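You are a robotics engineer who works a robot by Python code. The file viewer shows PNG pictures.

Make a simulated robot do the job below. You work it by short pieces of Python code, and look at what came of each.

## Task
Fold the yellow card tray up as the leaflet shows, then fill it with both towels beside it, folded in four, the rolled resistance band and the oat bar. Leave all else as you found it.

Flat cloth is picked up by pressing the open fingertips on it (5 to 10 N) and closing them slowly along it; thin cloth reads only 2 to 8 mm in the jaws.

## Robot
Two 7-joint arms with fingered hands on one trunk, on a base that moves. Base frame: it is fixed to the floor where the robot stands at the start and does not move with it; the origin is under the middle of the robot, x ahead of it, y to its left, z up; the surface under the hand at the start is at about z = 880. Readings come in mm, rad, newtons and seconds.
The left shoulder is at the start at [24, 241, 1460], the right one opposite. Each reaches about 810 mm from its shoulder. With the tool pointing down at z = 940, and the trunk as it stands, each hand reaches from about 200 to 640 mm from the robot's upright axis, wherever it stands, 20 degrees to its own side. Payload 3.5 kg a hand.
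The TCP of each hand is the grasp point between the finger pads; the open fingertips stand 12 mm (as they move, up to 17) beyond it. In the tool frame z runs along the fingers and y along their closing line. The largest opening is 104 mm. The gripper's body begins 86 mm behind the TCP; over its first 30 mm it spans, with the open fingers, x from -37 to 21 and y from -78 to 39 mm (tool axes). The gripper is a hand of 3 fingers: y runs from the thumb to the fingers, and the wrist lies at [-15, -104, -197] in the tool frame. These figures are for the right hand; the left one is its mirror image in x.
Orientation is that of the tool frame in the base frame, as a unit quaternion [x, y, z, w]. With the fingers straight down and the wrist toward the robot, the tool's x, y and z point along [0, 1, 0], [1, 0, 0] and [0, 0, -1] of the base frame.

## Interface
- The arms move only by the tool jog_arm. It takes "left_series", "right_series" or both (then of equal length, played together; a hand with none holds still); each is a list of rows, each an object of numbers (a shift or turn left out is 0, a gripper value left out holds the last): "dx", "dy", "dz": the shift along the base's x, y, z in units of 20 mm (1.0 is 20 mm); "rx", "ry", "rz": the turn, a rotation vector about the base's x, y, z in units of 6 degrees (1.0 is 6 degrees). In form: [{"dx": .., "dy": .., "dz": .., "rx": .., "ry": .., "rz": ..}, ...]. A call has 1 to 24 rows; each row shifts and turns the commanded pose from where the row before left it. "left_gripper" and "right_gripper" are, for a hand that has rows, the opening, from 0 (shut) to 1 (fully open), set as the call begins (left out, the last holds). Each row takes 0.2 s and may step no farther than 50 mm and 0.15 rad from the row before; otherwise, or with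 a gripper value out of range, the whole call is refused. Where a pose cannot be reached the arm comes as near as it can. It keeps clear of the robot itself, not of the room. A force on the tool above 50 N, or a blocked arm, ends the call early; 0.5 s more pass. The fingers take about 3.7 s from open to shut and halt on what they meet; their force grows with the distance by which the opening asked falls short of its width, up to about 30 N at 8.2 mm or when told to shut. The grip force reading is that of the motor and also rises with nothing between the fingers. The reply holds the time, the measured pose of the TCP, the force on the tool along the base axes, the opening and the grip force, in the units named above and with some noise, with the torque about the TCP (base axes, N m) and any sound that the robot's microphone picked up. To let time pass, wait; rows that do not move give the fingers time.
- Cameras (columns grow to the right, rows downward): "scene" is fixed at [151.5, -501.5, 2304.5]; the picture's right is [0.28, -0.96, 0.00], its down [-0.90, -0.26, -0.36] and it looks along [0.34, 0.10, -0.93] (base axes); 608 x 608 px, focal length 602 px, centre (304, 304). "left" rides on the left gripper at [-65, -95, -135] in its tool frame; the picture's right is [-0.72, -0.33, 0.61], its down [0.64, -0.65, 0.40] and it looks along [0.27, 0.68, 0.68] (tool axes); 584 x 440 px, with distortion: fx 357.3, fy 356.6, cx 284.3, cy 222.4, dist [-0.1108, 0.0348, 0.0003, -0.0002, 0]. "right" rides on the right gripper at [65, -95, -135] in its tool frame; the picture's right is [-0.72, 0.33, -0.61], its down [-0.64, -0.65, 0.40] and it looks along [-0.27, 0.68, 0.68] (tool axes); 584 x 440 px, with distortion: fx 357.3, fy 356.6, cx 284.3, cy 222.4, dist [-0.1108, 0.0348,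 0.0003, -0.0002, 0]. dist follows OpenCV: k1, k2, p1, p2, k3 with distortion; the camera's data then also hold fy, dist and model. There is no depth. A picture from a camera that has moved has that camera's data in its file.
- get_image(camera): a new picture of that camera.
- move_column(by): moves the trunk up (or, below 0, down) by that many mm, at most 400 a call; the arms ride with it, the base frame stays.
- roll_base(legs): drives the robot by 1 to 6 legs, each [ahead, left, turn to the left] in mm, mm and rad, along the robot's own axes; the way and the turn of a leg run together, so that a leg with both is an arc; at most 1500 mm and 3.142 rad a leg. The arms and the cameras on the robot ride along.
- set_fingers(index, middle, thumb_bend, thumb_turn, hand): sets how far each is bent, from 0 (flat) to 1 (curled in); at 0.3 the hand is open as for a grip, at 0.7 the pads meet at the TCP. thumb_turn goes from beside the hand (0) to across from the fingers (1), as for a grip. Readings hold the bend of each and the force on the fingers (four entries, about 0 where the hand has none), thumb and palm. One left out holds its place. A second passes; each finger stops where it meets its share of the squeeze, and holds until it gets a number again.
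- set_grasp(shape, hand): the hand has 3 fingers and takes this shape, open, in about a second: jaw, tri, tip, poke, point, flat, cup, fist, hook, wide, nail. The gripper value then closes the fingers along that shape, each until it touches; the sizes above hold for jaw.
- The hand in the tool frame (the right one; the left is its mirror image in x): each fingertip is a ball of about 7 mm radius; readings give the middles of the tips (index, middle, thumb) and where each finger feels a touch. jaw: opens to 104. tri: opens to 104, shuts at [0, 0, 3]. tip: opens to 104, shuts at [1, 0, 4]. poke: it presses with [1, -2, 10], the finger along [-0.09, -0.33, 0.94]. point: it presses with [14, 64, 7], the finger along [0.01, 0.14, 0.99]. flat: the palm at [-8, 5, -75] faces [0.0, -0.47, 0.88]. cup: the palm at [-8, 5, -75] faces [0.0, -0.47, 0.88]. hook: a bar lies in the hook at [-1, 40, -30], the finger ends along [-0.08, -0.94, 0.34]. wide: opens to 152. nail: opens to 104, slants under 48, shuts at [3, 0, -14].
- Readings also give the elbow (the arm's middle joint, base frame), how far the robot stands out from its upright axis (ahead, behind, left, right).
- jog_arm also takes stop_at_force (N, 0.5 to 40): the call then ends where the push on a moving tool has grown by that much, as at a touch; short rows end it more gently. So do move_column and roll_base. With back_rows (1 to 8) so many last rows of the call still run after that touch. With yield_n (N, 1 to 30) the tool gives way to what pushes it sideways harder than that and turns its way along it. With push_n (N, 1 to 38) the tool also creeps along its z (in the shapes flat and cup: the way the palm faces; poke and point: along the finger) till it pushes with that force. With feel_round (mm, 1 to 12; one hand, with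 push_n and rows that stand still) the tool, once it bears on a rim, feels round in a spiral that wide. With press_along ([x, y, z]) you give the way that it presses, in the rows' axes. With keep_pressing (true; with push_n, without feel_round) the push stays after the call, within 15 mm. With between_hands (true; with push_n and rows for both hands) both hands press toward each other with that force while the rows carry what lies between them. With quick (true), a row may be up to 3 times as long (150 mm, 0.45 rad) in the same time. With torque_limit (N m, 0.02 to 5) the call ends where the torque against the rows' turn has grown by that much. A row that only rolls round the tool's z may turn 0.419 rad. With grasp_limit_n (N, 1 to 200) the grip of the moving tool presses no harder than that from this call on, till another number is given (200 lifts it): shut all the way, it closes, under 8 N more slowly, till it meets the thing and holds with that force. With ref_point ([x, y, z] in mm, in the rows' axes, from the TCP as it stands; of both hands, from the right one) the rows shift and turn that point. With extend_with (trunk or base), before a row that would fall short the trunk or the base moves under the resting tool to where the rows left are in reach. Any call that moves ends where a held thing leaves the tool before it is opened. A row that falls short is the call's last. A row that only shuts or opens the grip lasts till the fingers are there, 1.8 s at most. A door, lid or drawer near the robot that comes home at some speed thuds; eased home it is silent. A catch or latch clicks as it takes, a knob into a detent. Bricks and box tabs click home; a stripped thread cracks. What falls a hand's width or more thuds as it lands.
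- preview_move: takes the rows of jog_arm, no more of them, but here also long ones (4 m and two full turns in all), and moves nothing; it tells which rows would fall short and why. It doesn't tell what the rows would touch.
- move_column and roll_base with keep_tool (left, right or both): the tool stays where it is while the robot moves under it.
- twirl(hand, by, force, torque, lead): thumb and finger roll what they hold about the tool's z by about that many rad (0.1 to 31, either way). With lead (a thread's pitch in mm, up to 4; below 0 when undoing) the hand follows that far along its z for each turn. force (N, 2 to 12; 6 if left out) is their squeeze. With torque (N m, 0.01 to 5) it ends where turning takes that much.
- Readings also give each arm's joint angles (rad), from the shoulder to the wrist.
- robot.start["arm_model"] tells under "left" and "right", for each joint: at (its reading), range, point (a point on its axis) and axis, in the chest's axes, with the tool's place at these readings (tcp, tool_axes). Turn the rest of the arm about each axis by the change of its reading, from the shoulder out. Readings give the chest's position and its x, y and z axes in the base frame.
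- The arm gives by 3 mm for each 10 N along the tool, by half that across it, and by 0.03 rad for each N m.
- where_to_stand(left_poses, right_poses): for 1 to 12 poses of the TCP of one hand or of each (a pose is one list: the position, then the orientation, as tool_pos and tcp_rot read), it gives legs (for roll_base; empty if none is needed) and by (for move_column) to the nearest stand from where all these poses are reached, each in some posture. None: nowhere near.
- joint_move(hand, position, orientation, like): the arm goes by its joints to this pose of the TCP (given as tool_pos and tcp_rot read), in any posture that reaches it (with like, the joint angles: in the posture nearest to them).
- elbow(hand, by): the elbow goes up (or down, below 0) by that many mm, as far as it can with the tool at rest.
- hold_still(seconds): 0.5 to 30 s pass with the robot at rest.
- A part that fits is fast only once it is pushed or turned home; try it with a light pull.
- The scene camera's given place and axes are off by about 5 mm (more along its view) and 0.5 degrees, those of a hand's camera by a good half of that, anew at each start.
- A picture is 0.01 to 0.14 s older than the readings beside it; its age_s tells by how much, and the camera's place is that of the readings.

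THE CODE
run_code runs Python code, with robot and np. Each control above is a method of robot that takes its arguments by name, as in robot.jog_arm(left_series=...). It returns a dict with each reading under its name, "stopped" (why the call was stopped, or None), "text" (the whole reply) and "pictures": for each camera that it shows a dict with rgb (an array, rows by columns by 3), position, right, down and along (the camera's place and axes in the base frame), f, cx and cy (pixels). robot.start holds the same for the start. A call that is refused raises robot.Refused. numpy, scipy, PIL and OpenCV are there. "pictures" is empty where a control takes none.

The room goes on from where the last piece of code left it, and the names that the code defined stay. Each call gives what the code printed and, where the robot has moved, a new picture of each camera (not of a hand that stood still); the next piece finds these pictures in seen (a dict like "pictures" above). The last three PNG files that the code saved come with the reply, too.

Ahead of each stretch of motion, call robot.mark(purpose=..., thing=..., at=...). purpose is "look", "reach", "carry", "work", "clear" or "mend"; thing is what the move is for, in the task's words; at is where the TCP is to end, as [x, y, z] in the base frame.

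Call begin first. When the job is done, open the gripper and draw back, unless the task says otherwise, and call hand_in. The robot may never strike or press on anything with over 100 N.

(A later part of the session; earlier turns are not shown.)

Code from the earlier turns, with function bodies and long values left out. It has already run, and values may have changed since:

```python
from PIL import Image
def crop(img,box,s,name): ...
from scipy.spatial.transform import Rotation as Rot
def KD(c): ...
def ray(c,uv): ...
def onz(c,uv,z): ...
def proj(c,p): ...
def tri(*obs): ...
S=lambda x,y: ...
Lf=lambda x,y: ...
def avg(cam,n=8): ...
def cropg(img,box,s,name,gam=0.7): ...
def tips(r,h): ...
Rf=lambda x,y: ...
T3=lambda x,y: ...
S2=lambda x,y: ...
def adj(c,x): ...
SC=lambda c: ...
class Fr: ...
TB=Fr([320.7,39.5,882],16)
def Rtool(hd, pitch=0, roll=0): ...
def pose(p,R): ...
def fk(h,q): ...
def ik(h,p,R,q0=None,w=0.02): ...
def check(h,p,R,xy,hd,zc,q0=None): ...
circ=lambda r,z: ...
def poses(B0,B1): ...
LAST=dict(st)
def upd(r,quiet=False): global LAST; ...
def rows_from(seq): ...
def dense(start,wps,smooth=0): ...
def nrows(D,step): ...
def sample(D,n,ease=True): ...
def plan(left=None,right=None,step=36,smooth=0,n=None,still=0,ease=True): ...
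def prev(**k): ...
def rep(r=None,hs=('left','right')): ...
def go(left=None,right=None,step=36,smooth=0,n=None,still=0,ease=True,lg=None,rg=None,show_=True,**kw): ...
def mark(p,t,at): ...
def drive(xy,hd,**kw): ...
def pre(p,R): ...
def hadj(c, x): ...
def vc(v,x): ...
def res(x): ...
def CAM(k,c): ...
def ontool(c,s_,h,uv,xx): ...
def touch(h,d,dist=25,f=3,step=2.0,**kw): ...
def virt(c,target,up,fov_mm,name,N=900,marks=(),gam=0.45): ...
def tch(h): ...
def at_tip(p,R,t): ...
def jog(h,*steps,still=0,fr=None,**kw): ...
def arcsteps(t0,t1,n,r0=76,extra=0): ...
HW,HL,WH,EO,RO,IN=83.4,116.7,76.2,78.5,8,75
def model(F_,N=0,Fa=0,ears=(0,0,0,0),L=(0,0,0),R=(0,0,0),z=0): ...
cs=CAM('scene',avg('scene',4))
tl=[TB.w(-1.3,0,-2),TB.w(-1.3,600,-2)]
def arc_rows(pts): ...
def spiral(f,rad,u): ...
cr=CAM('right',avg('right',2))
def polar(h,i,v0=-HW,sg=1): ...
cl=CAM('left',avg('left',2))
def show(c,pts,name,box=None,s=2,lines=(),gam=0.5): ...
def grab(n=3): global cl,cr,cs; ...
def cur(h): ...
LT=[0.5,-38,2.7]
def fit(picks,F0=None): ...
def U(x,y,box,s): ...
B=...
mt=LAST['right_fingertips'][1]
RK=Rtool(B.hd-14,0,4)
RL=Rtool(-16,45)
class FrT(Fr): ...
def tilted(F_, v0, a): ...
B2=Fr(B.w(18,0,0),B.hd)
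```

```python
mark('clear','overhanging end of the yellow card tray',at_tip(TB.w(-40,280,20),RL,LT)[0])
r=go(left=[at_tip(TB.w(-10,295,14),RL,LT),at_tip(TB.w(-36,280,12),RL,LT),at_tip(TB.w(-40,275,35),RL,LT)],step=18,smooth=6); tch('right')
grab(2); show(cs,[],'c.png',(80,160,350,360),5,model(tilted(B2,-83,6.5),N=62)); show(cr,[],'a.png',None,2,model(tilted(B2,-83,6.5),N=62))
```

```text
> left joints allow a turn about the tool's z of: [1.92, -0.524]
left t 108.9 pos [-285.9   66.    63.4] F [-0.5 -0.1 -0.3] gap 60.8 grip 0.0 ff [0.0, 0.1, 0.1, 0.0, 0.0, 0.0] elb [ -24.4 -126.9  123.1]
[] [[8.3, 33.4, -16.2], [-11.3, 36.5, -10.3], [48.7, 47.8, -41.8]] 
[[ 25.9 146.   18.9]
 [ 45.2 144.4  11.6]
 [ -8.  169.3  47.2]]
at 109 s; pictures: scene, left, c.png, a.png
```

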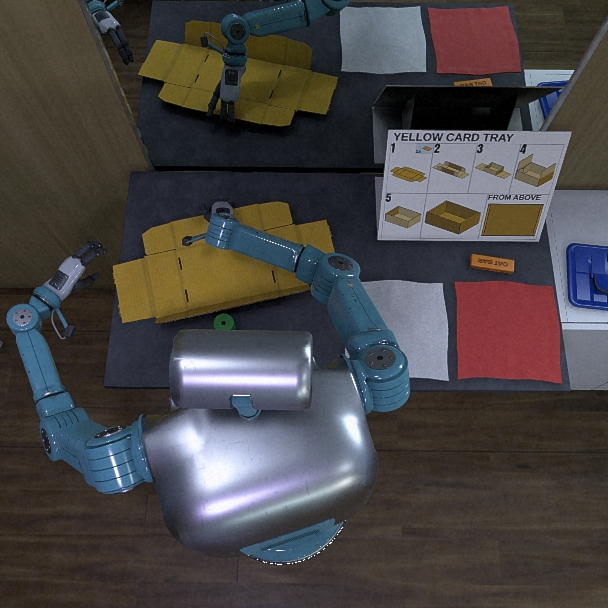

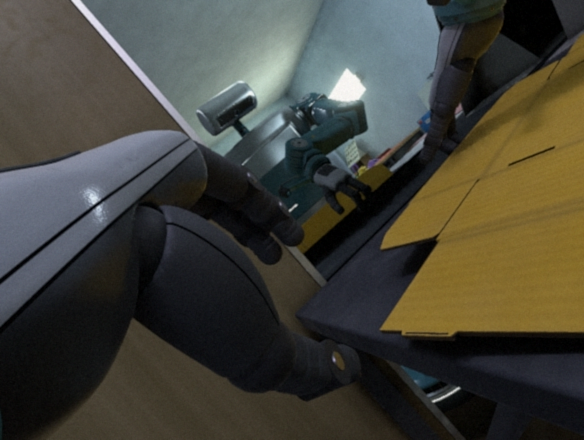

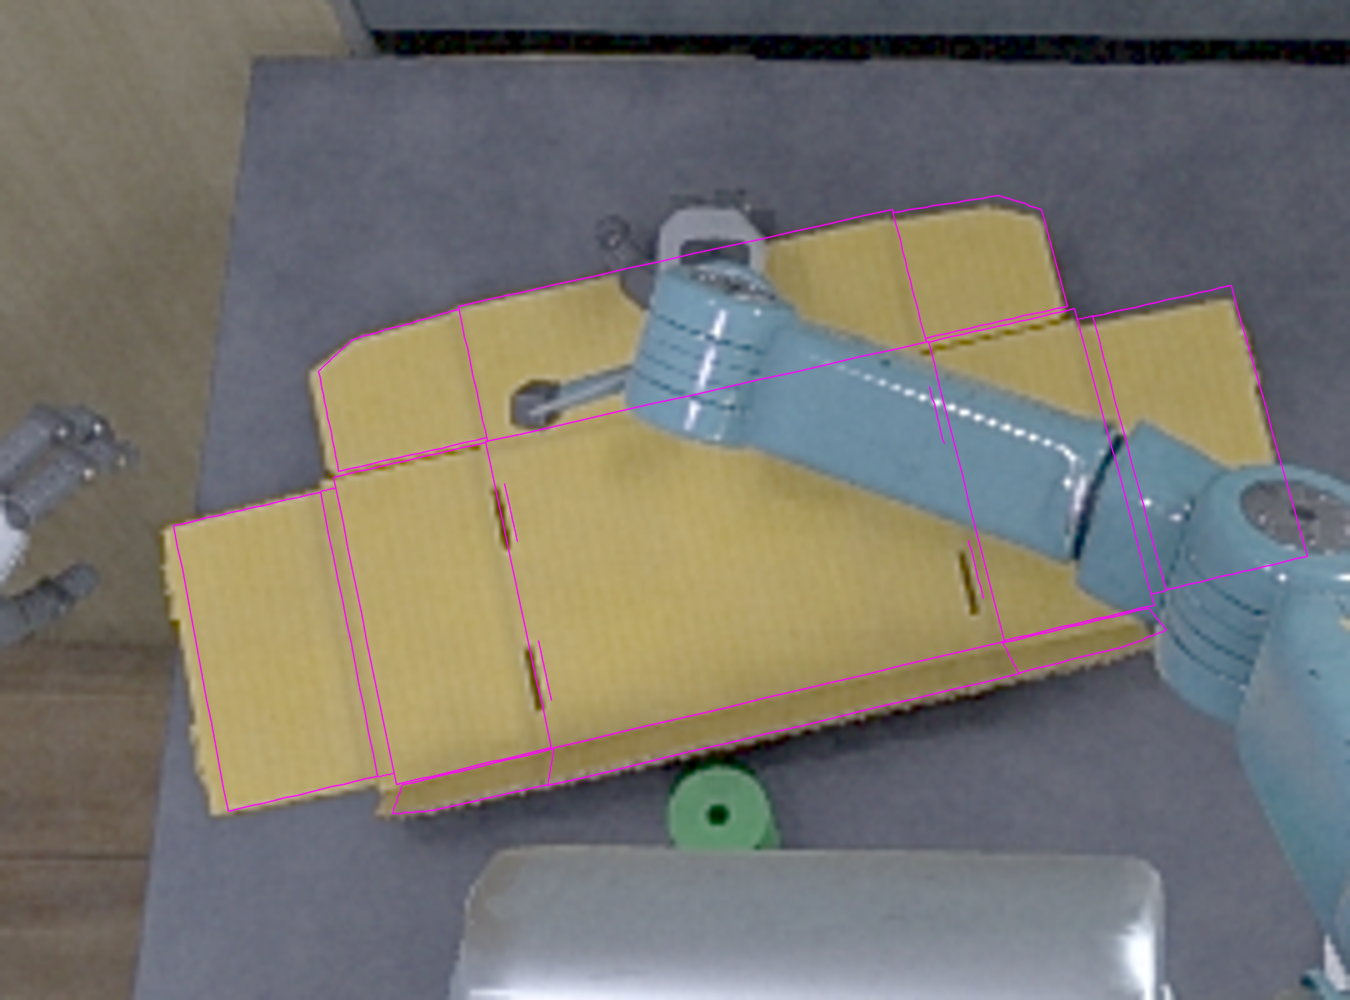

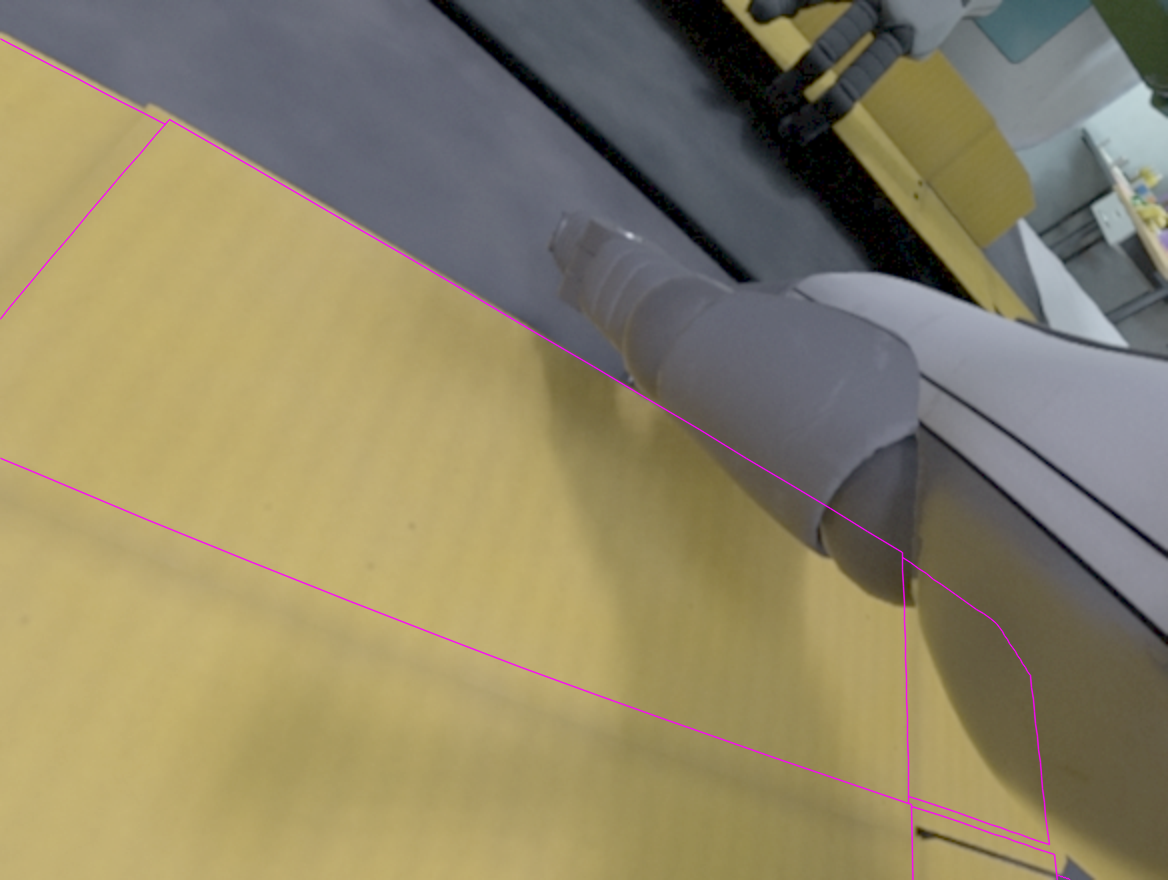

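```python
B=Fr(B.w(13,-3,0),B.hd-0.3); FRM=B
def hand_spheres(h,p,R,tp):
    m=np.array([1,1,1.]) if h=='right' else np.array([-1,1,1.]); out=[]
    def cap(a,b,r,mir=True):
        a=np.array(a,float)*(m if mir else 1); b=np.array(b,float)*(m if mir else 1)
        for t in np.linspace(0,1,6): out.append(np.r_[p+R@(a+(b-a)*t),r])
    cap((-6,16,-98),(-10,-45,-150),25); cap((-15,-70,-153),(-15,-70,-153),36); cap((-15,-104,-197),(-15,-104,-197),50)
    cap((65,-95,-135),(65,-95,-135),22); cap((10,-85,-165),(65,-100,-145),11)
    tp=np.array(tp,float); tb=np.array([8,-22,-95.])*m
    cap(tb,tb+(tp[2]-tb)*0.45,19,False); cap(tb+(tp[2]-tb)*0.45,tp[2],12,False)
    for i,x_ in((0,5),(1,-15)):
        a=np.array([x_,28,-85.])*m; k=np.array([(a[0]+tp[i][0])/2,max(tp[i][1]+8,45),-38]); cap(a,k,10,False); cap(k,tp[i],9,False)
    return np.array(out)
def clear(pl,pr,tl_=None,tr_=None):
    a=hand_spheres('left',*pl,tl_ if tl_ is not None else LAST['left_fingertips']); b=hand_spheres('right',*pr,tr_ if tr_ is not None else LAST['right_fingertips'])
    D=np.linalg.norm(a[:,None,:3]-b[None,:,:3],axis=2)-a[:,None,3]-b[None,:,3]; i,j=np.unravel_index(D.argmin(),D.shape); return round(D.min(),1),int(i//6),int(j//6)
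OPENL=[[-6.2,58.1,2.9],[11.4,59,4],[0,-59,1.4]]
RH_L=Rtool(B.hd-83,-1.2); PIN=(B.w(-76,-14,10),RH_L)
t=B.l(tips(LAST,'right'))[1]
def farpose(f,rr,u,yaw): return at_tip(B.w(u,HW+rr*np.cos(np.radians(f)),-1+rr*np.sin(np.radians(f))),Rtool(B.hd+yaw,0,4),mt)
FS=np.linspace(11,131,17)
FP=[farpose(f,np.interp(f,[11,60,131],[64,62,56]),np.interp(f,[11,40,100],[t[0],t[0]+3,t[0]+22]),np.interp(f,[11,30,90],[-14,-8,14])) for f in FS]
print(t,[clear(PIN,q,OPENL) for q in FP])
lw=[at_tip(TB.w(-20,270,65),Rtool(B.hd-55,38),LT),(B.w(-150,-10,70),Rtool(B.hd-78,5)),(B.w(-76,-14,36),RH_L)]
D=dense(cur('left'),lw,25); print([clear(q,cur('right'),OPENL) for q in sample(D,10)])
```

```text
[ 31.4 147.6  11.6] [(np.float64(-0.0), 0, 3), (np.float64(-0.3), 0, 3), (np.float64(1.6), 0, 3), (np.float64(5.8), 0, 3), (np.float64(12.2), 0, 3), (np.float64(21.1), 0, 3), (np.float64(30.9), 0, 3), (np.float64(40.8), 0, 3), (np.float64(51.0), 0, 3), (np.float64(60.4), 0, 5), (np.float64(57.8), 0, 5), (np.float64(54.3), 9, 6), (np.float64(48.4), 9, 6), (np.float64(41.5), 9, 6), (np.float64(34.8), 9, 6), (np.float64(28.1), 9, 6), (np.float64(22.0), 9, 6)]
[(np.float64(179.9), 8, 3), (np.float64(168.2), 8, 3), (np.float64(144.6), 8, 3), (np.float64(117.3), 8, 3), (np.float64(90.6), 8, 3), (np.float64(63.4), 7, 3), (np.float64(37.2), 7, 3), (np.float64(16.3), 9, 3), (np.float64(6.8), 9, 3), (np.float64(-3.3), 0, 3), (np.float64(-4.1), 0, 3)]
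at 109 s; pictures: none, as the robot has not moved
```

```python
it=LAST['right_fingertips'][0]; ti=tips(LAST,'right')[0]
RK=Rtool(B.hd+8,0,4)
rp=at_tip(ti-B.v*2,RK,it)
print([clear(a,b,OPENL) for a,b in zip(sample(dense(cur('left'),lw,25),8),sample(dense(cur('right'),[rp]),8))])
mark('reach','base of the yellow card tray',PIN[0])
r=go(left=lw,right=[rp],smooth=25,lg=1.0); tch('right')
mark('work','base of the yellow card tray',PIN[0])
r=go(left=[(B.w(-76,-14,9),RH_L)],step=8,still=2)
r=upd(robot.jog_arm(left_series=[{'dx':0.}]*7,push_n=24,keep_pressing=True)); rep(r); tch('left'); tch('right')
grab(2); show(cl,[],'b.png',None,2,model(B,N=62,Fa=22)); show(cr,[],'a.png',None,2,model(B,N=62,Fa=22))
```

```text
[(np.float64(179.9), 8, 3), (np.float64(168.4), 8, 3), (np.float64(143.7), 8, 3), (np.float64(114.9), 8, 3), (np.float64(86.2), 7, 3), (np.float64(56.4), 7, 3), (np.float64(33.5), 9, 3), (np.float64(15.7), 9, 3), (np.float64(-1.2), 0, 3)]
  > left joints allow a turn about the tool's z of: [1.222, -2.269]
  > right joints allow a turn about the tool's z of: [1.047, -1.222]
left t 112.0 pos [-76.  -14.   36.1] F [-0.7 -0.2  0.7] gap 96.3 grip 0.1 ff [0.0, 0.0, 0.0, 0.0, 0.0, 0.0] elb [ 12.5  -5.4 176. ]
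right t 112.0 pos [ 24.1 115.6   2.8] F [-0.6  0.4 -0.1] gap 39.8 grip 0.0 ff [0.2, 0.0, 0.0, 0.0, 0.0, 0.0] elb [588.5 204.  209. ]
[] [[8.3, 33.4, -16.2], [-11.3, 36.5, -10.3], [48.7, 47.8, -41.8]] 
[[ 12.4 147.7  19.6]
 [ 30.9 153.4  12.4]
 [-27.8 156.6  47.9]]
  > left joints allow a turn about the tool's z of: [1.222, -2.269]
left t 113.5 pos [-75.6 -13.1  14.4] F [-2.5 -1.5 10. ] gap 95.8 grip 0.1 ff [0.0, 9.5, 0.1, 0.1, 0.1, 0.1] elb [ 15.4 -13.5 166. ]
  > left joints allow a turn about the tool's z of: [1.047, -2.443]
left t 115.4 pos [-74.8 -12.4   9.7] F [-6.3 -2.6 23.8] gap 95.8 grip 0.1 ff [0.0, 21.5, 0.0, 0.0, 1.8, 0.1] elb [ 15.5 -16.6 163. ]
right t 115.4 pos [ 24.  114.3   2.4] F [ 1.   0.1 -3.6] gap 39.8 grip 0.1 ff [3.8, 0.0, 0.0, 0.1, 0.0, 0.0] elb [588.2 203.  209. ]
['left_touch: [-, [7.7, 60.4, 10.5], [-0.6, -59.6, 8.0]]'] [[-5.9, 58.4, 2.3], [11.4, 58.3, 4.5], [-1.0, -60.2, 1.9]] 
[[ -16.1  -11.2    8.7]
 [ -18.3    6.     6.8]
 [-134.4  -20.7    6.3]]
['right_touch: [[9.0, 33.1, -22.5], -, -]'] [[7.9, 34.3, -16.2], [-11.3, 36.5, -10.3], [48.7, 47.8, -41.8]] 
[[ 12.6 147.3  19.1]
 [ 30.9 152.   12. ]
 [-27.9 155.4  47.4]]
at 116 s; pictures: scene, right, left, b.png, a.png
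```

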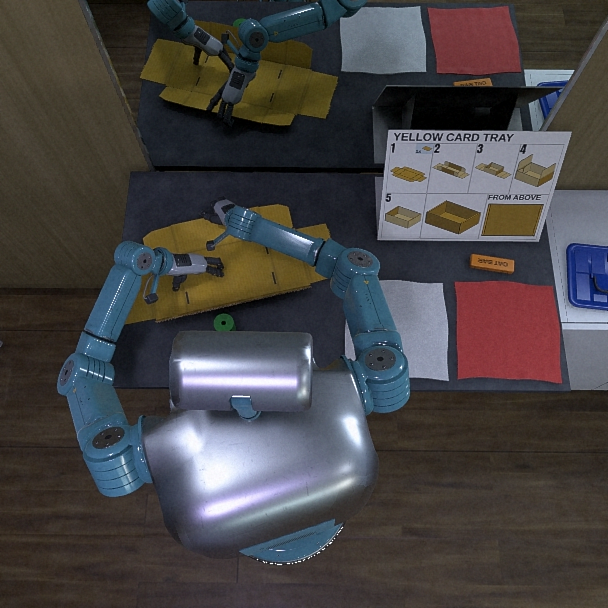

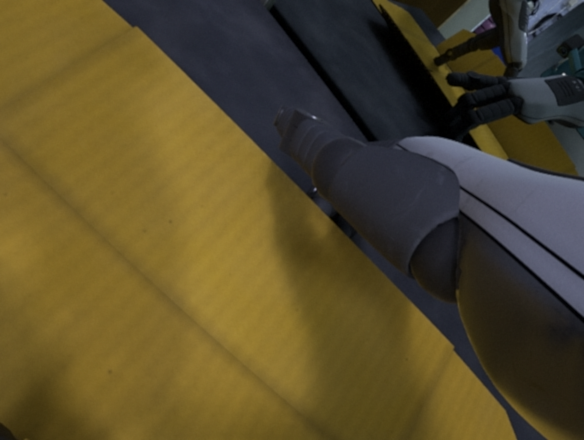

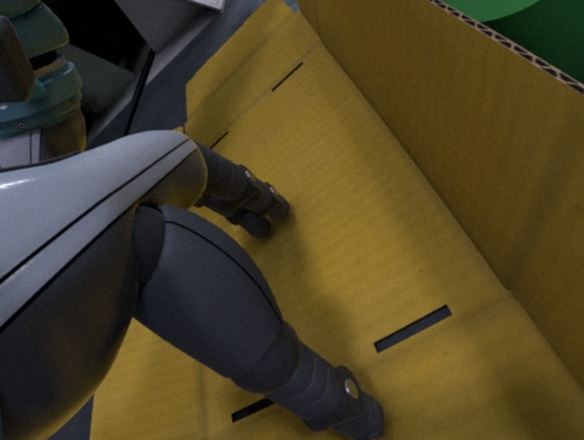

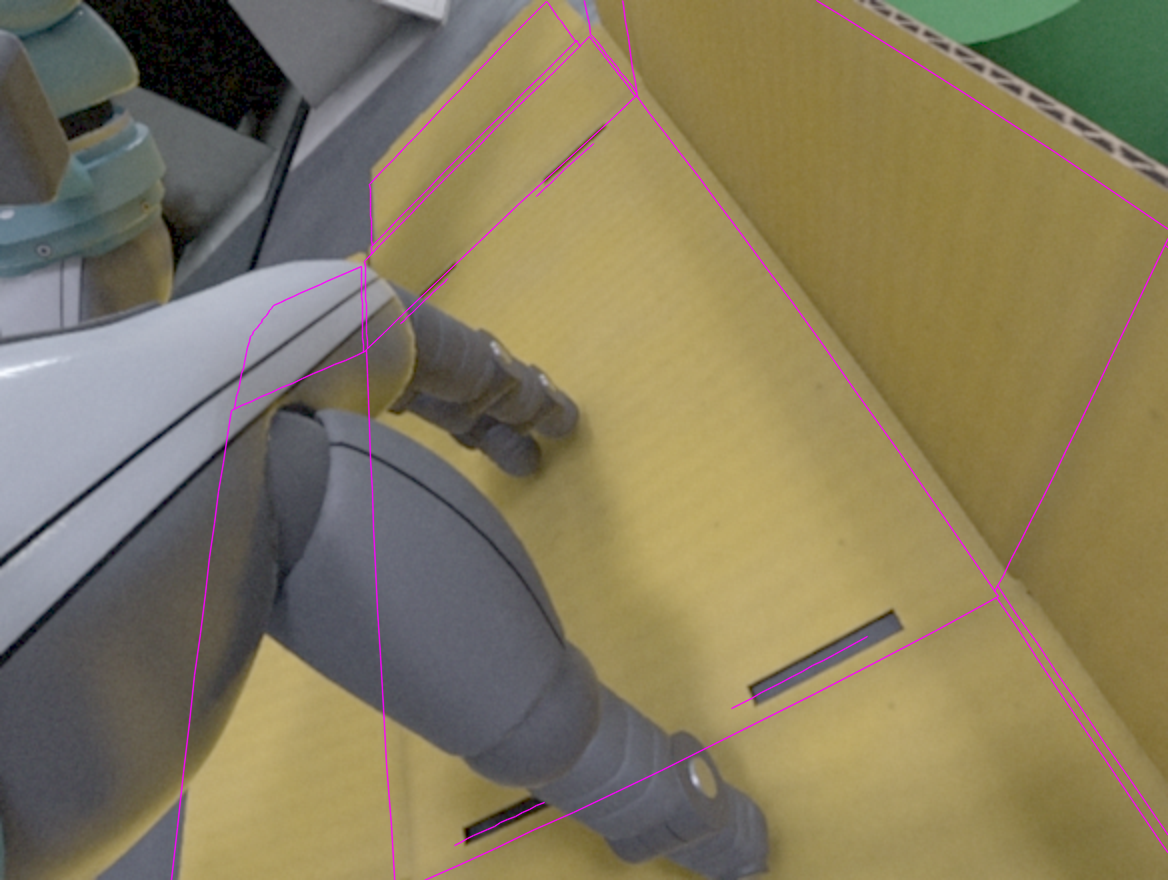

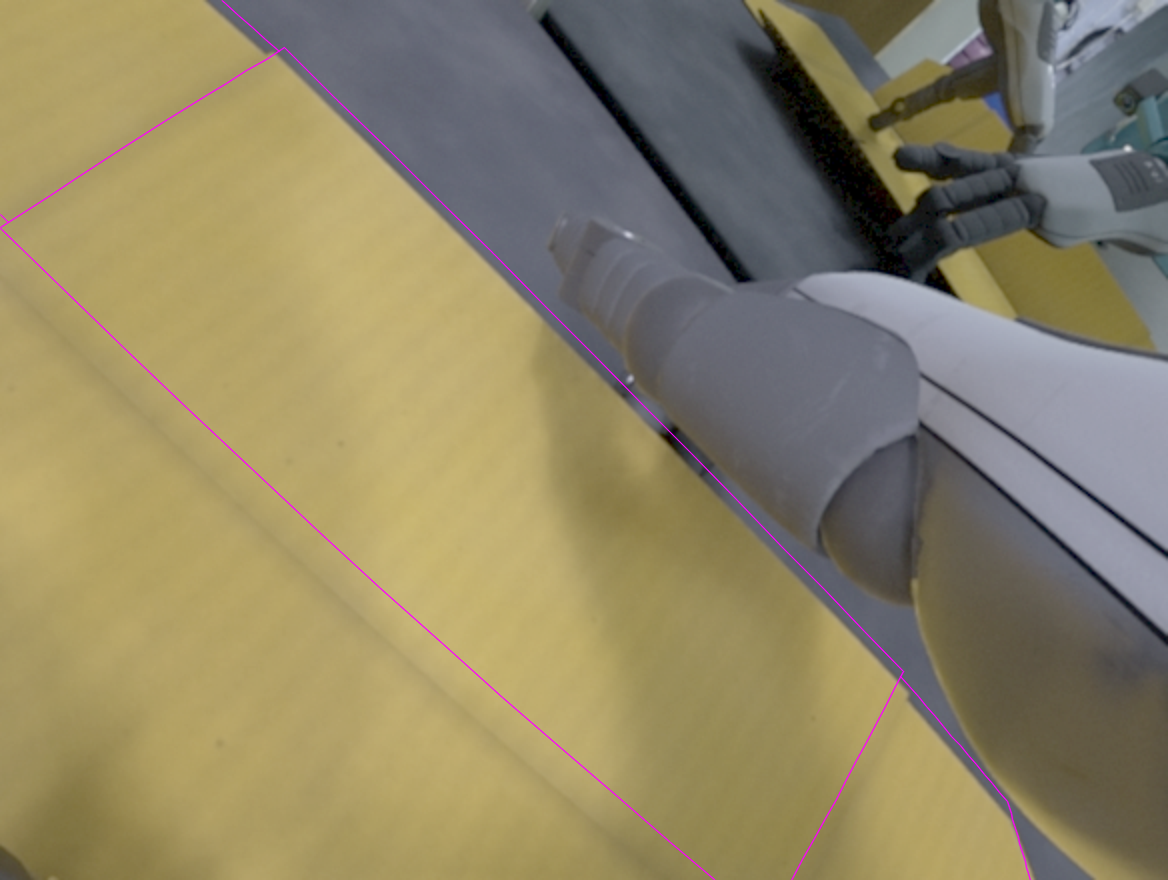

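```python
B=Fr(B.w(0.5,-5.5,0),B.hd); FRM=B
r=jog('left',(0,0,0,0,-0.7,0),(0,0,0,0,-0.7,0),still=3,push_n=24,keep_pressing=True)
it=[8.3,33.4,-16.2]
r0,f0,t=polar('right',0,HW,-1); print(r0,f0,t)
def farpose(f,rr,u,yaw): return at_tip(B.w(u,HW+rr*np.cos(np.radians(f)),-1+rr*np.sin(np.radians(f))),Rtool(B.hd+yaw,0,4),it)
FS=np.linspace(f0,127,19)
FP=[farpose(f,np.interp(f,[f0,35,127],[r0,63,57]),np.interp(f,[f0,30,100],[t[0],t[0]+3,t[0]+42]),np.interp(f,[f0,60],[8,14])) for f in FS]
pl=(np.array(LAST['left_tool_pos']),cur('left')[1]); print([float(clear(pl,q)[0]) for q in FP])
rows=rows_from(FP); print(robot.preview_move(right_series=rows)['text'][:300])
```

```text
> left joints allow a turn about the tool's z of: [1.047, -2.443]
left t 118.8 pos [-75.9  -7.3  10. ] F [-4.7 -1.1 23.9] gap 91.8 grip 0.1 ff [0.0, 14.0, 0.1, 0.0, 9.8, 0.1] elb [ 15.5 -16.6 163. ]
['left_touch: [-, [8.3, 62.8, 11.8], [-4.2, -62.8, 8.1]]'] [[-5.9, 58.4, 2.3], [11.3, 60.5, 4.1], [0.0, -56.5, 1.0]] 
[[ -17.2   -6.2    9.1]
 [ -17.1   11.2    7.6]
 [-132.   -14.     7.6]]
72.02076147970654 17.330982527239843 [ 12.  152.2  20.5]
[12.9, 17.5, 22.4, 28.8, 36.2, 43.6, 50.9, 58.1, 63.7, 67.0, 65.6, 64.3, 61.2, 57.3, 52.7, 47.0, 41.2, 35.6, 30.1]
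every row is in reach
right fingertips at the last pose, as now bent (base frame): [[754.0, -172.0, 926.0], [770.0, -182.0, 918.0], [738.0, -133.0, 954.0]]
at 119 s; pictures: scene, left
```

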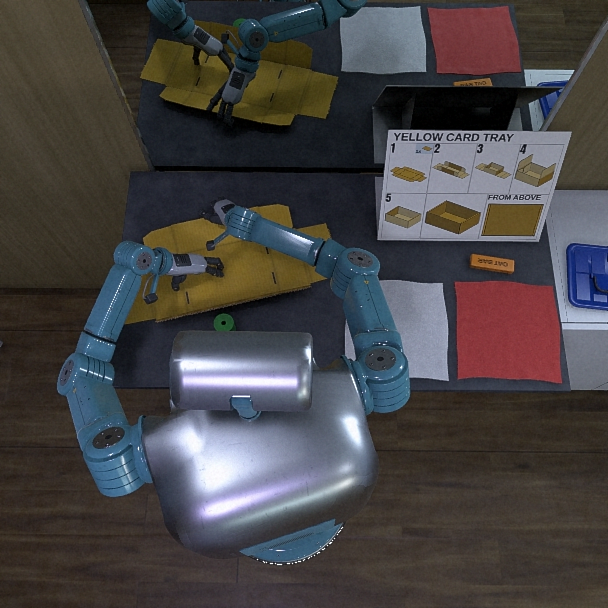

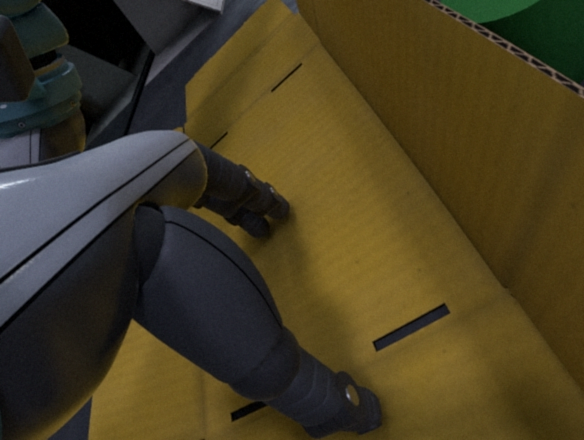

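```python
FP=[farpose(f,np.interp(f,[f0,35,127],[r0,63,57]),np.interp(f,[f0,30,100],[t[0],t[0]+3,t[0]+30]),np.interp(f,[f0,60],[8,14])) for f in FS]
mark('work','far long wall of the tray',FP[-1][0])
r=upd(robot.jog_arm(right_series=rows_from(FP)+[{'dx':0.}]*2)); rep(r); tch('right'); print(polar('right',0,HW,-1),polar('right',1,HW,-1))
grab(2); show(cs,[],'c.png',(100,180,350,340),6,model(B,N=63,Fa=138)); show(cr,[],'a.png',None,2,model(B,N=63,Fa=138))
```

```text
> right joints allow a turn about the tool's z of: [2.443, -2.269]
left t 123.3 pos [-73.6  -8.3   9.5] F [-0.  -1.8 22.6] gap 91.6 grip 0.1 ff [0.1, 12.8, 0.0, 0.1, 9.7, 0.1] elb [ 17. -15. 163.]
right t 123.3 pos [55.3 19.7 31. ] F [-1.2  3.5  2.4] gap 39.8 grip 0.0 ff [3.7, 0.1, 0.1, 0.0, 0.0, 0.0] elb [678.9 192.6 200. ]
['right_touch: [[12.3, 28.6, -9.4], -, -]'] [[8.3, 33.5, -17.2], [-11.3, 36.5, -10.3], [48.7, 47.8, -41.8]] 
[[40.3 50.3 49.1]
 [58.  58.  40.8]
 [-0.4 54.5 76.8]]
(np.float64(60.04354700441616), np.float64(123.43959450293598), array([40.3, 50.3, 49.1])) (np.float64(48.938851245111486), np.float64(121.31418698141368), array([58. , 58. , 40.8]))
at 123 s; pictures: scene, right, c.png, a.png
```

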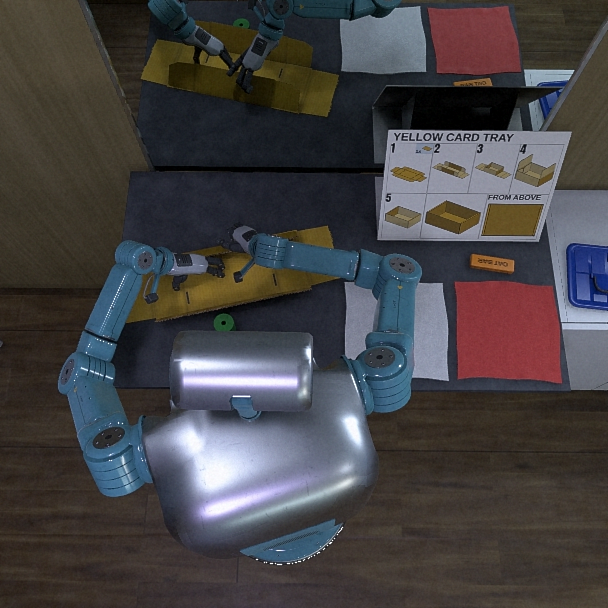

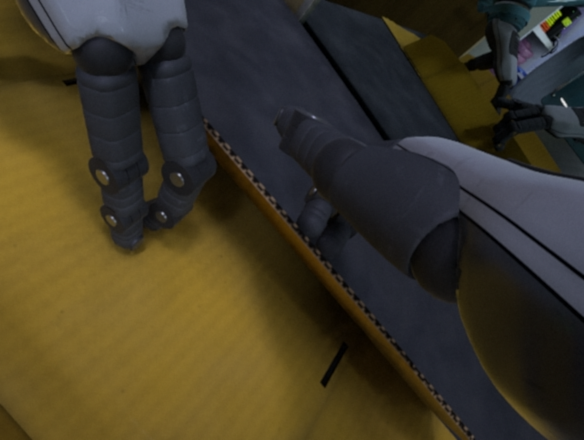

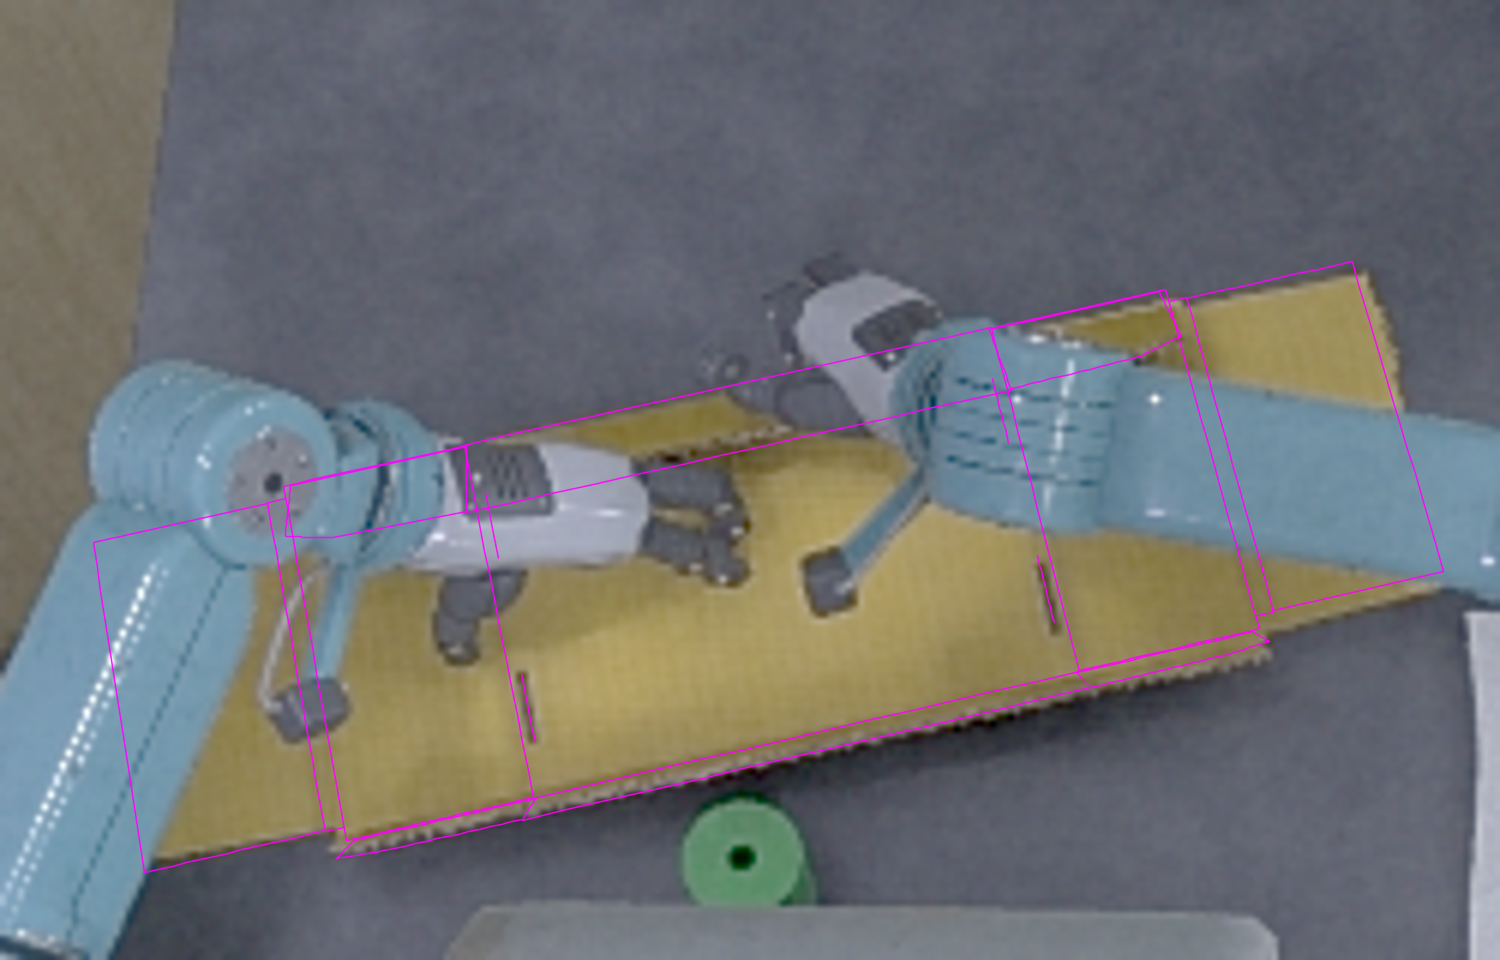

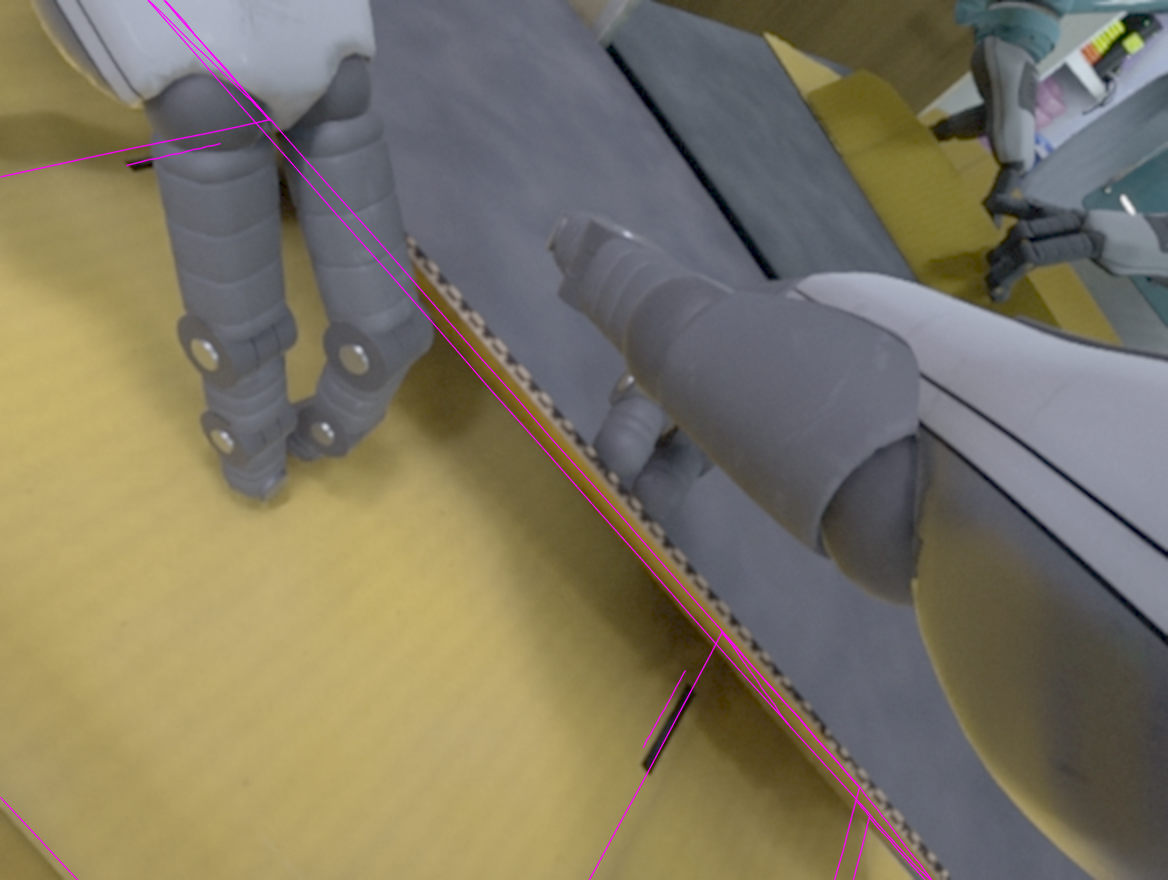

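```python
B=Fr(B.w(1.5,-2,0),B.hd-0.8); FRM=B
r=jog('right',*[(0,-1.4,-1.6)]*6,stop_at_force=5); print(polar('right',0,HW,-1))
r=upd(robot.hold_still(seconds=2)); rep(r)
r0,f0,t=polar('right',0,HW,-1)
fs=np.linspace(f0,58,13); pts=[(t[0],HW+rr*np.cos(np.radians(a)),-1+rr*np.sin(np.radians(a))) for a,rr in zip(fs,np.linspace(r0,62,13))]
mark('clear','far long wall of the tray',B.w(t[0]+15,85,35))
r=jog('right',*arc_rows(pts)); print(polar('right',0,HW,-1))
ser=[]
for i in range(4):
    ser.append((LAST['clock'],CAM('right',avg('right',1))))
    if i<3: upd(robot.hold_still(seconds=[3,6,12][i]))
ims=[]
for tt,c in ser:
    show(c,[],'t.png',(100,60,400,360),2,[[B.w(u_,HW+WH*np.cos(np.radians(a)),WH*np.sin(np.radians(a))) for u_ in(-115,115)] for a in (60,70,80,90)]); ims.append(np.array(Image.open('t.png'))); print(tt)
Image.fromarray(np.vstack([np.hstack(ims[:2]),np.hstack(ims[2:])])).save('a.png')
```

```text
STOP stopped in row 6 (right hand): the force on the tool changed by as much as was asked; the commanded pose now lies on the row's line, as far along as the tool got
  > right joints allow a turn about the tool's z of: [2.443, -2.443]
  > stopped in row 6 (right hand): the force on the tool changed by as much as was asked; the commanded pose now lies on the row's line, as far along as the tool got
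right t 127.2 pos [54.2 19.1 27.7] F [1.  2.4 3.4] gap 39.8 grip 0.1 ff [3.7, 0.0, 0.0, 0.0, 0.0, 0.1] elb [681.5 190.8 197. ]
['right_touch: [[12.5, 28.6, -9.6], -, -]'] [[8.2, 33.1, -16.4], [-9.6, 36.1, -11.4], [48.7, 47.8, -41.8]] 
[[39.1 49.  45.2]
 [55.1 56.5 38.9]
 [-1.8 52.9 73.8]]
(np.float64(57.58526396746567), np.float64(126.64548482938311), array([39.1, 49. , 45.2]))
left t 129.2 pos [-75.4  -6.9   9.7] F [-1.3 -1.7 24.3] gap 91.8 grip 0.0 ff [0.0, 15.0, 0.1, 0.0, 9.2, 0.1] elb [ 16.1 -14.7 163. ]
right t 129.2 pos [53.8 19.1 27.1] F [0.4 1.7 3.6] gap 39.8 grip 0.1 ff [3.5, 0.0, 0.0, 0.1, 0.1, 0.0] elb [680.5 191.1 197. ]
  > right joints allow a turn about the tool's z of: [1.745, -1.571]
right t 132.6 pos [55.  86.9 30.1] F [-0.3  0.1  0.4] gap 39.5 grip 0.0 ff [0.0, 0.0, 0.0, 0.0, 0.1, 0.1] elb [648.  204.6 210. ]
[] [[7.8, 32.6, -17.4], [-10.7, 36.8, -11.3], [48.7, 47.8, -41.8]] 
[[ 40.3 116.6  48.2]
 [ 56.7 125.3  40.9]
 [ -1.3 121.2  75.4]]
(np.float64(59.35184435917749), np.float64(55.96532610086161), array([ 40.3, 116.6,  48.2]))
132.6
135.6
141.6
153.7
at 154 s; pictures: scene, right, t.png, a.png
```

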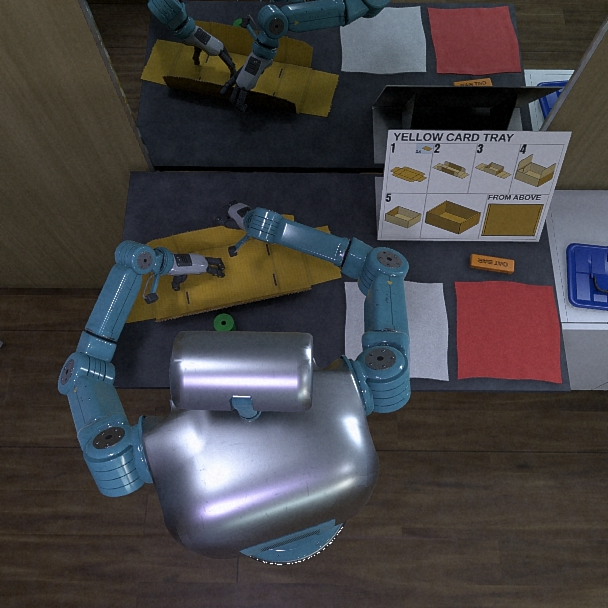

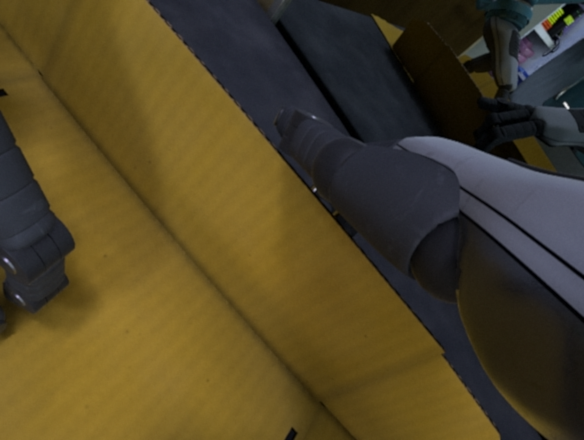

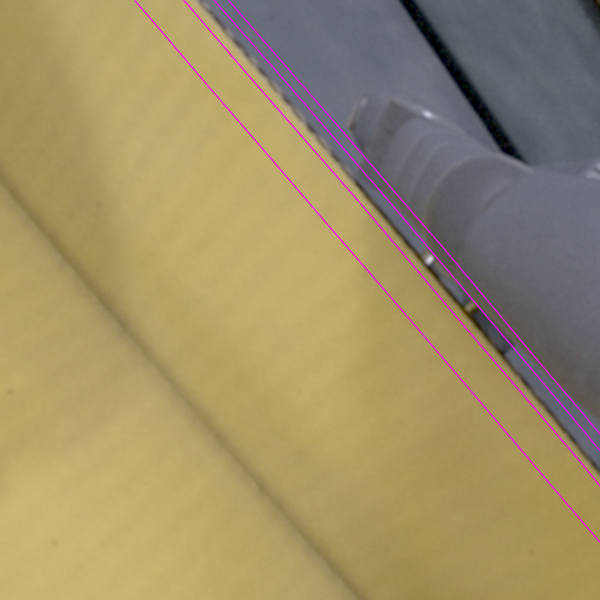

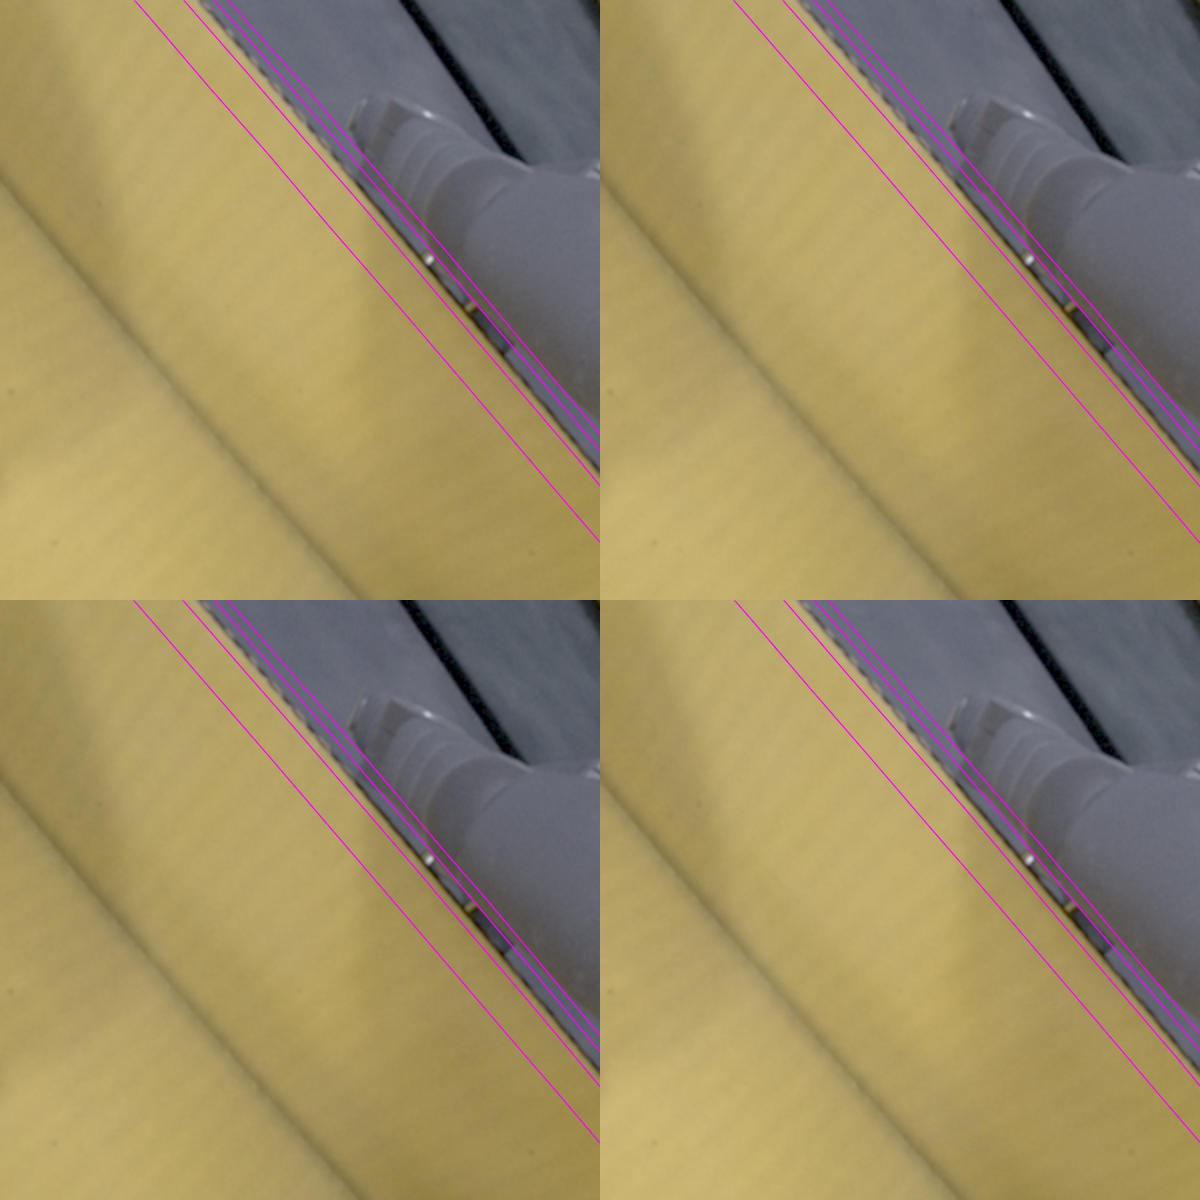

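```python
p,R=cur('right')
RE=Rtool(B.hd+12,0)
mark('reach','far right ear of the tray',B.w(178,75,35))
r=go(right=[(p+B.v*6+[0,0,50],R),(B.w(130,85,110),RE)],smooth=15)
r=upd(robot.set_grasp(shape='jaw',hand='right')); tch('right')
grab(2); show(cs,[],'c.png',(100,180,350,340),6,model(B,N=63,Fa=77)); show(cr,[],'a.png',None,2,model(B,N=63,Fa=77)); show(cl,[],'b.png',None,2,model(B,N=63,Fa=77))
```

```text
> right joints allow a turn about the tool's z of: [2.094, -1.92]
right t 155.2 pos [131.   84.7 109.9] F [0.1 0.2 0.6] gap 39.5 grip 0.0 ff [0.0, 0.1, 0.0, 0.0, 0.0, 0.0] elb [700.9 211.3 251. ]
[] [[6.5, 57.4, 2.9], [-10.8, 57.2, 2.4], [8.5, -53.8, 4.2]] 
[[112.2 139.2 107. ]
 [129.2 142.5 107.5]
 [132.9  29.9 105.7]]
at 156 s; pictures: scene, right, c.png, a.png, b.png
```

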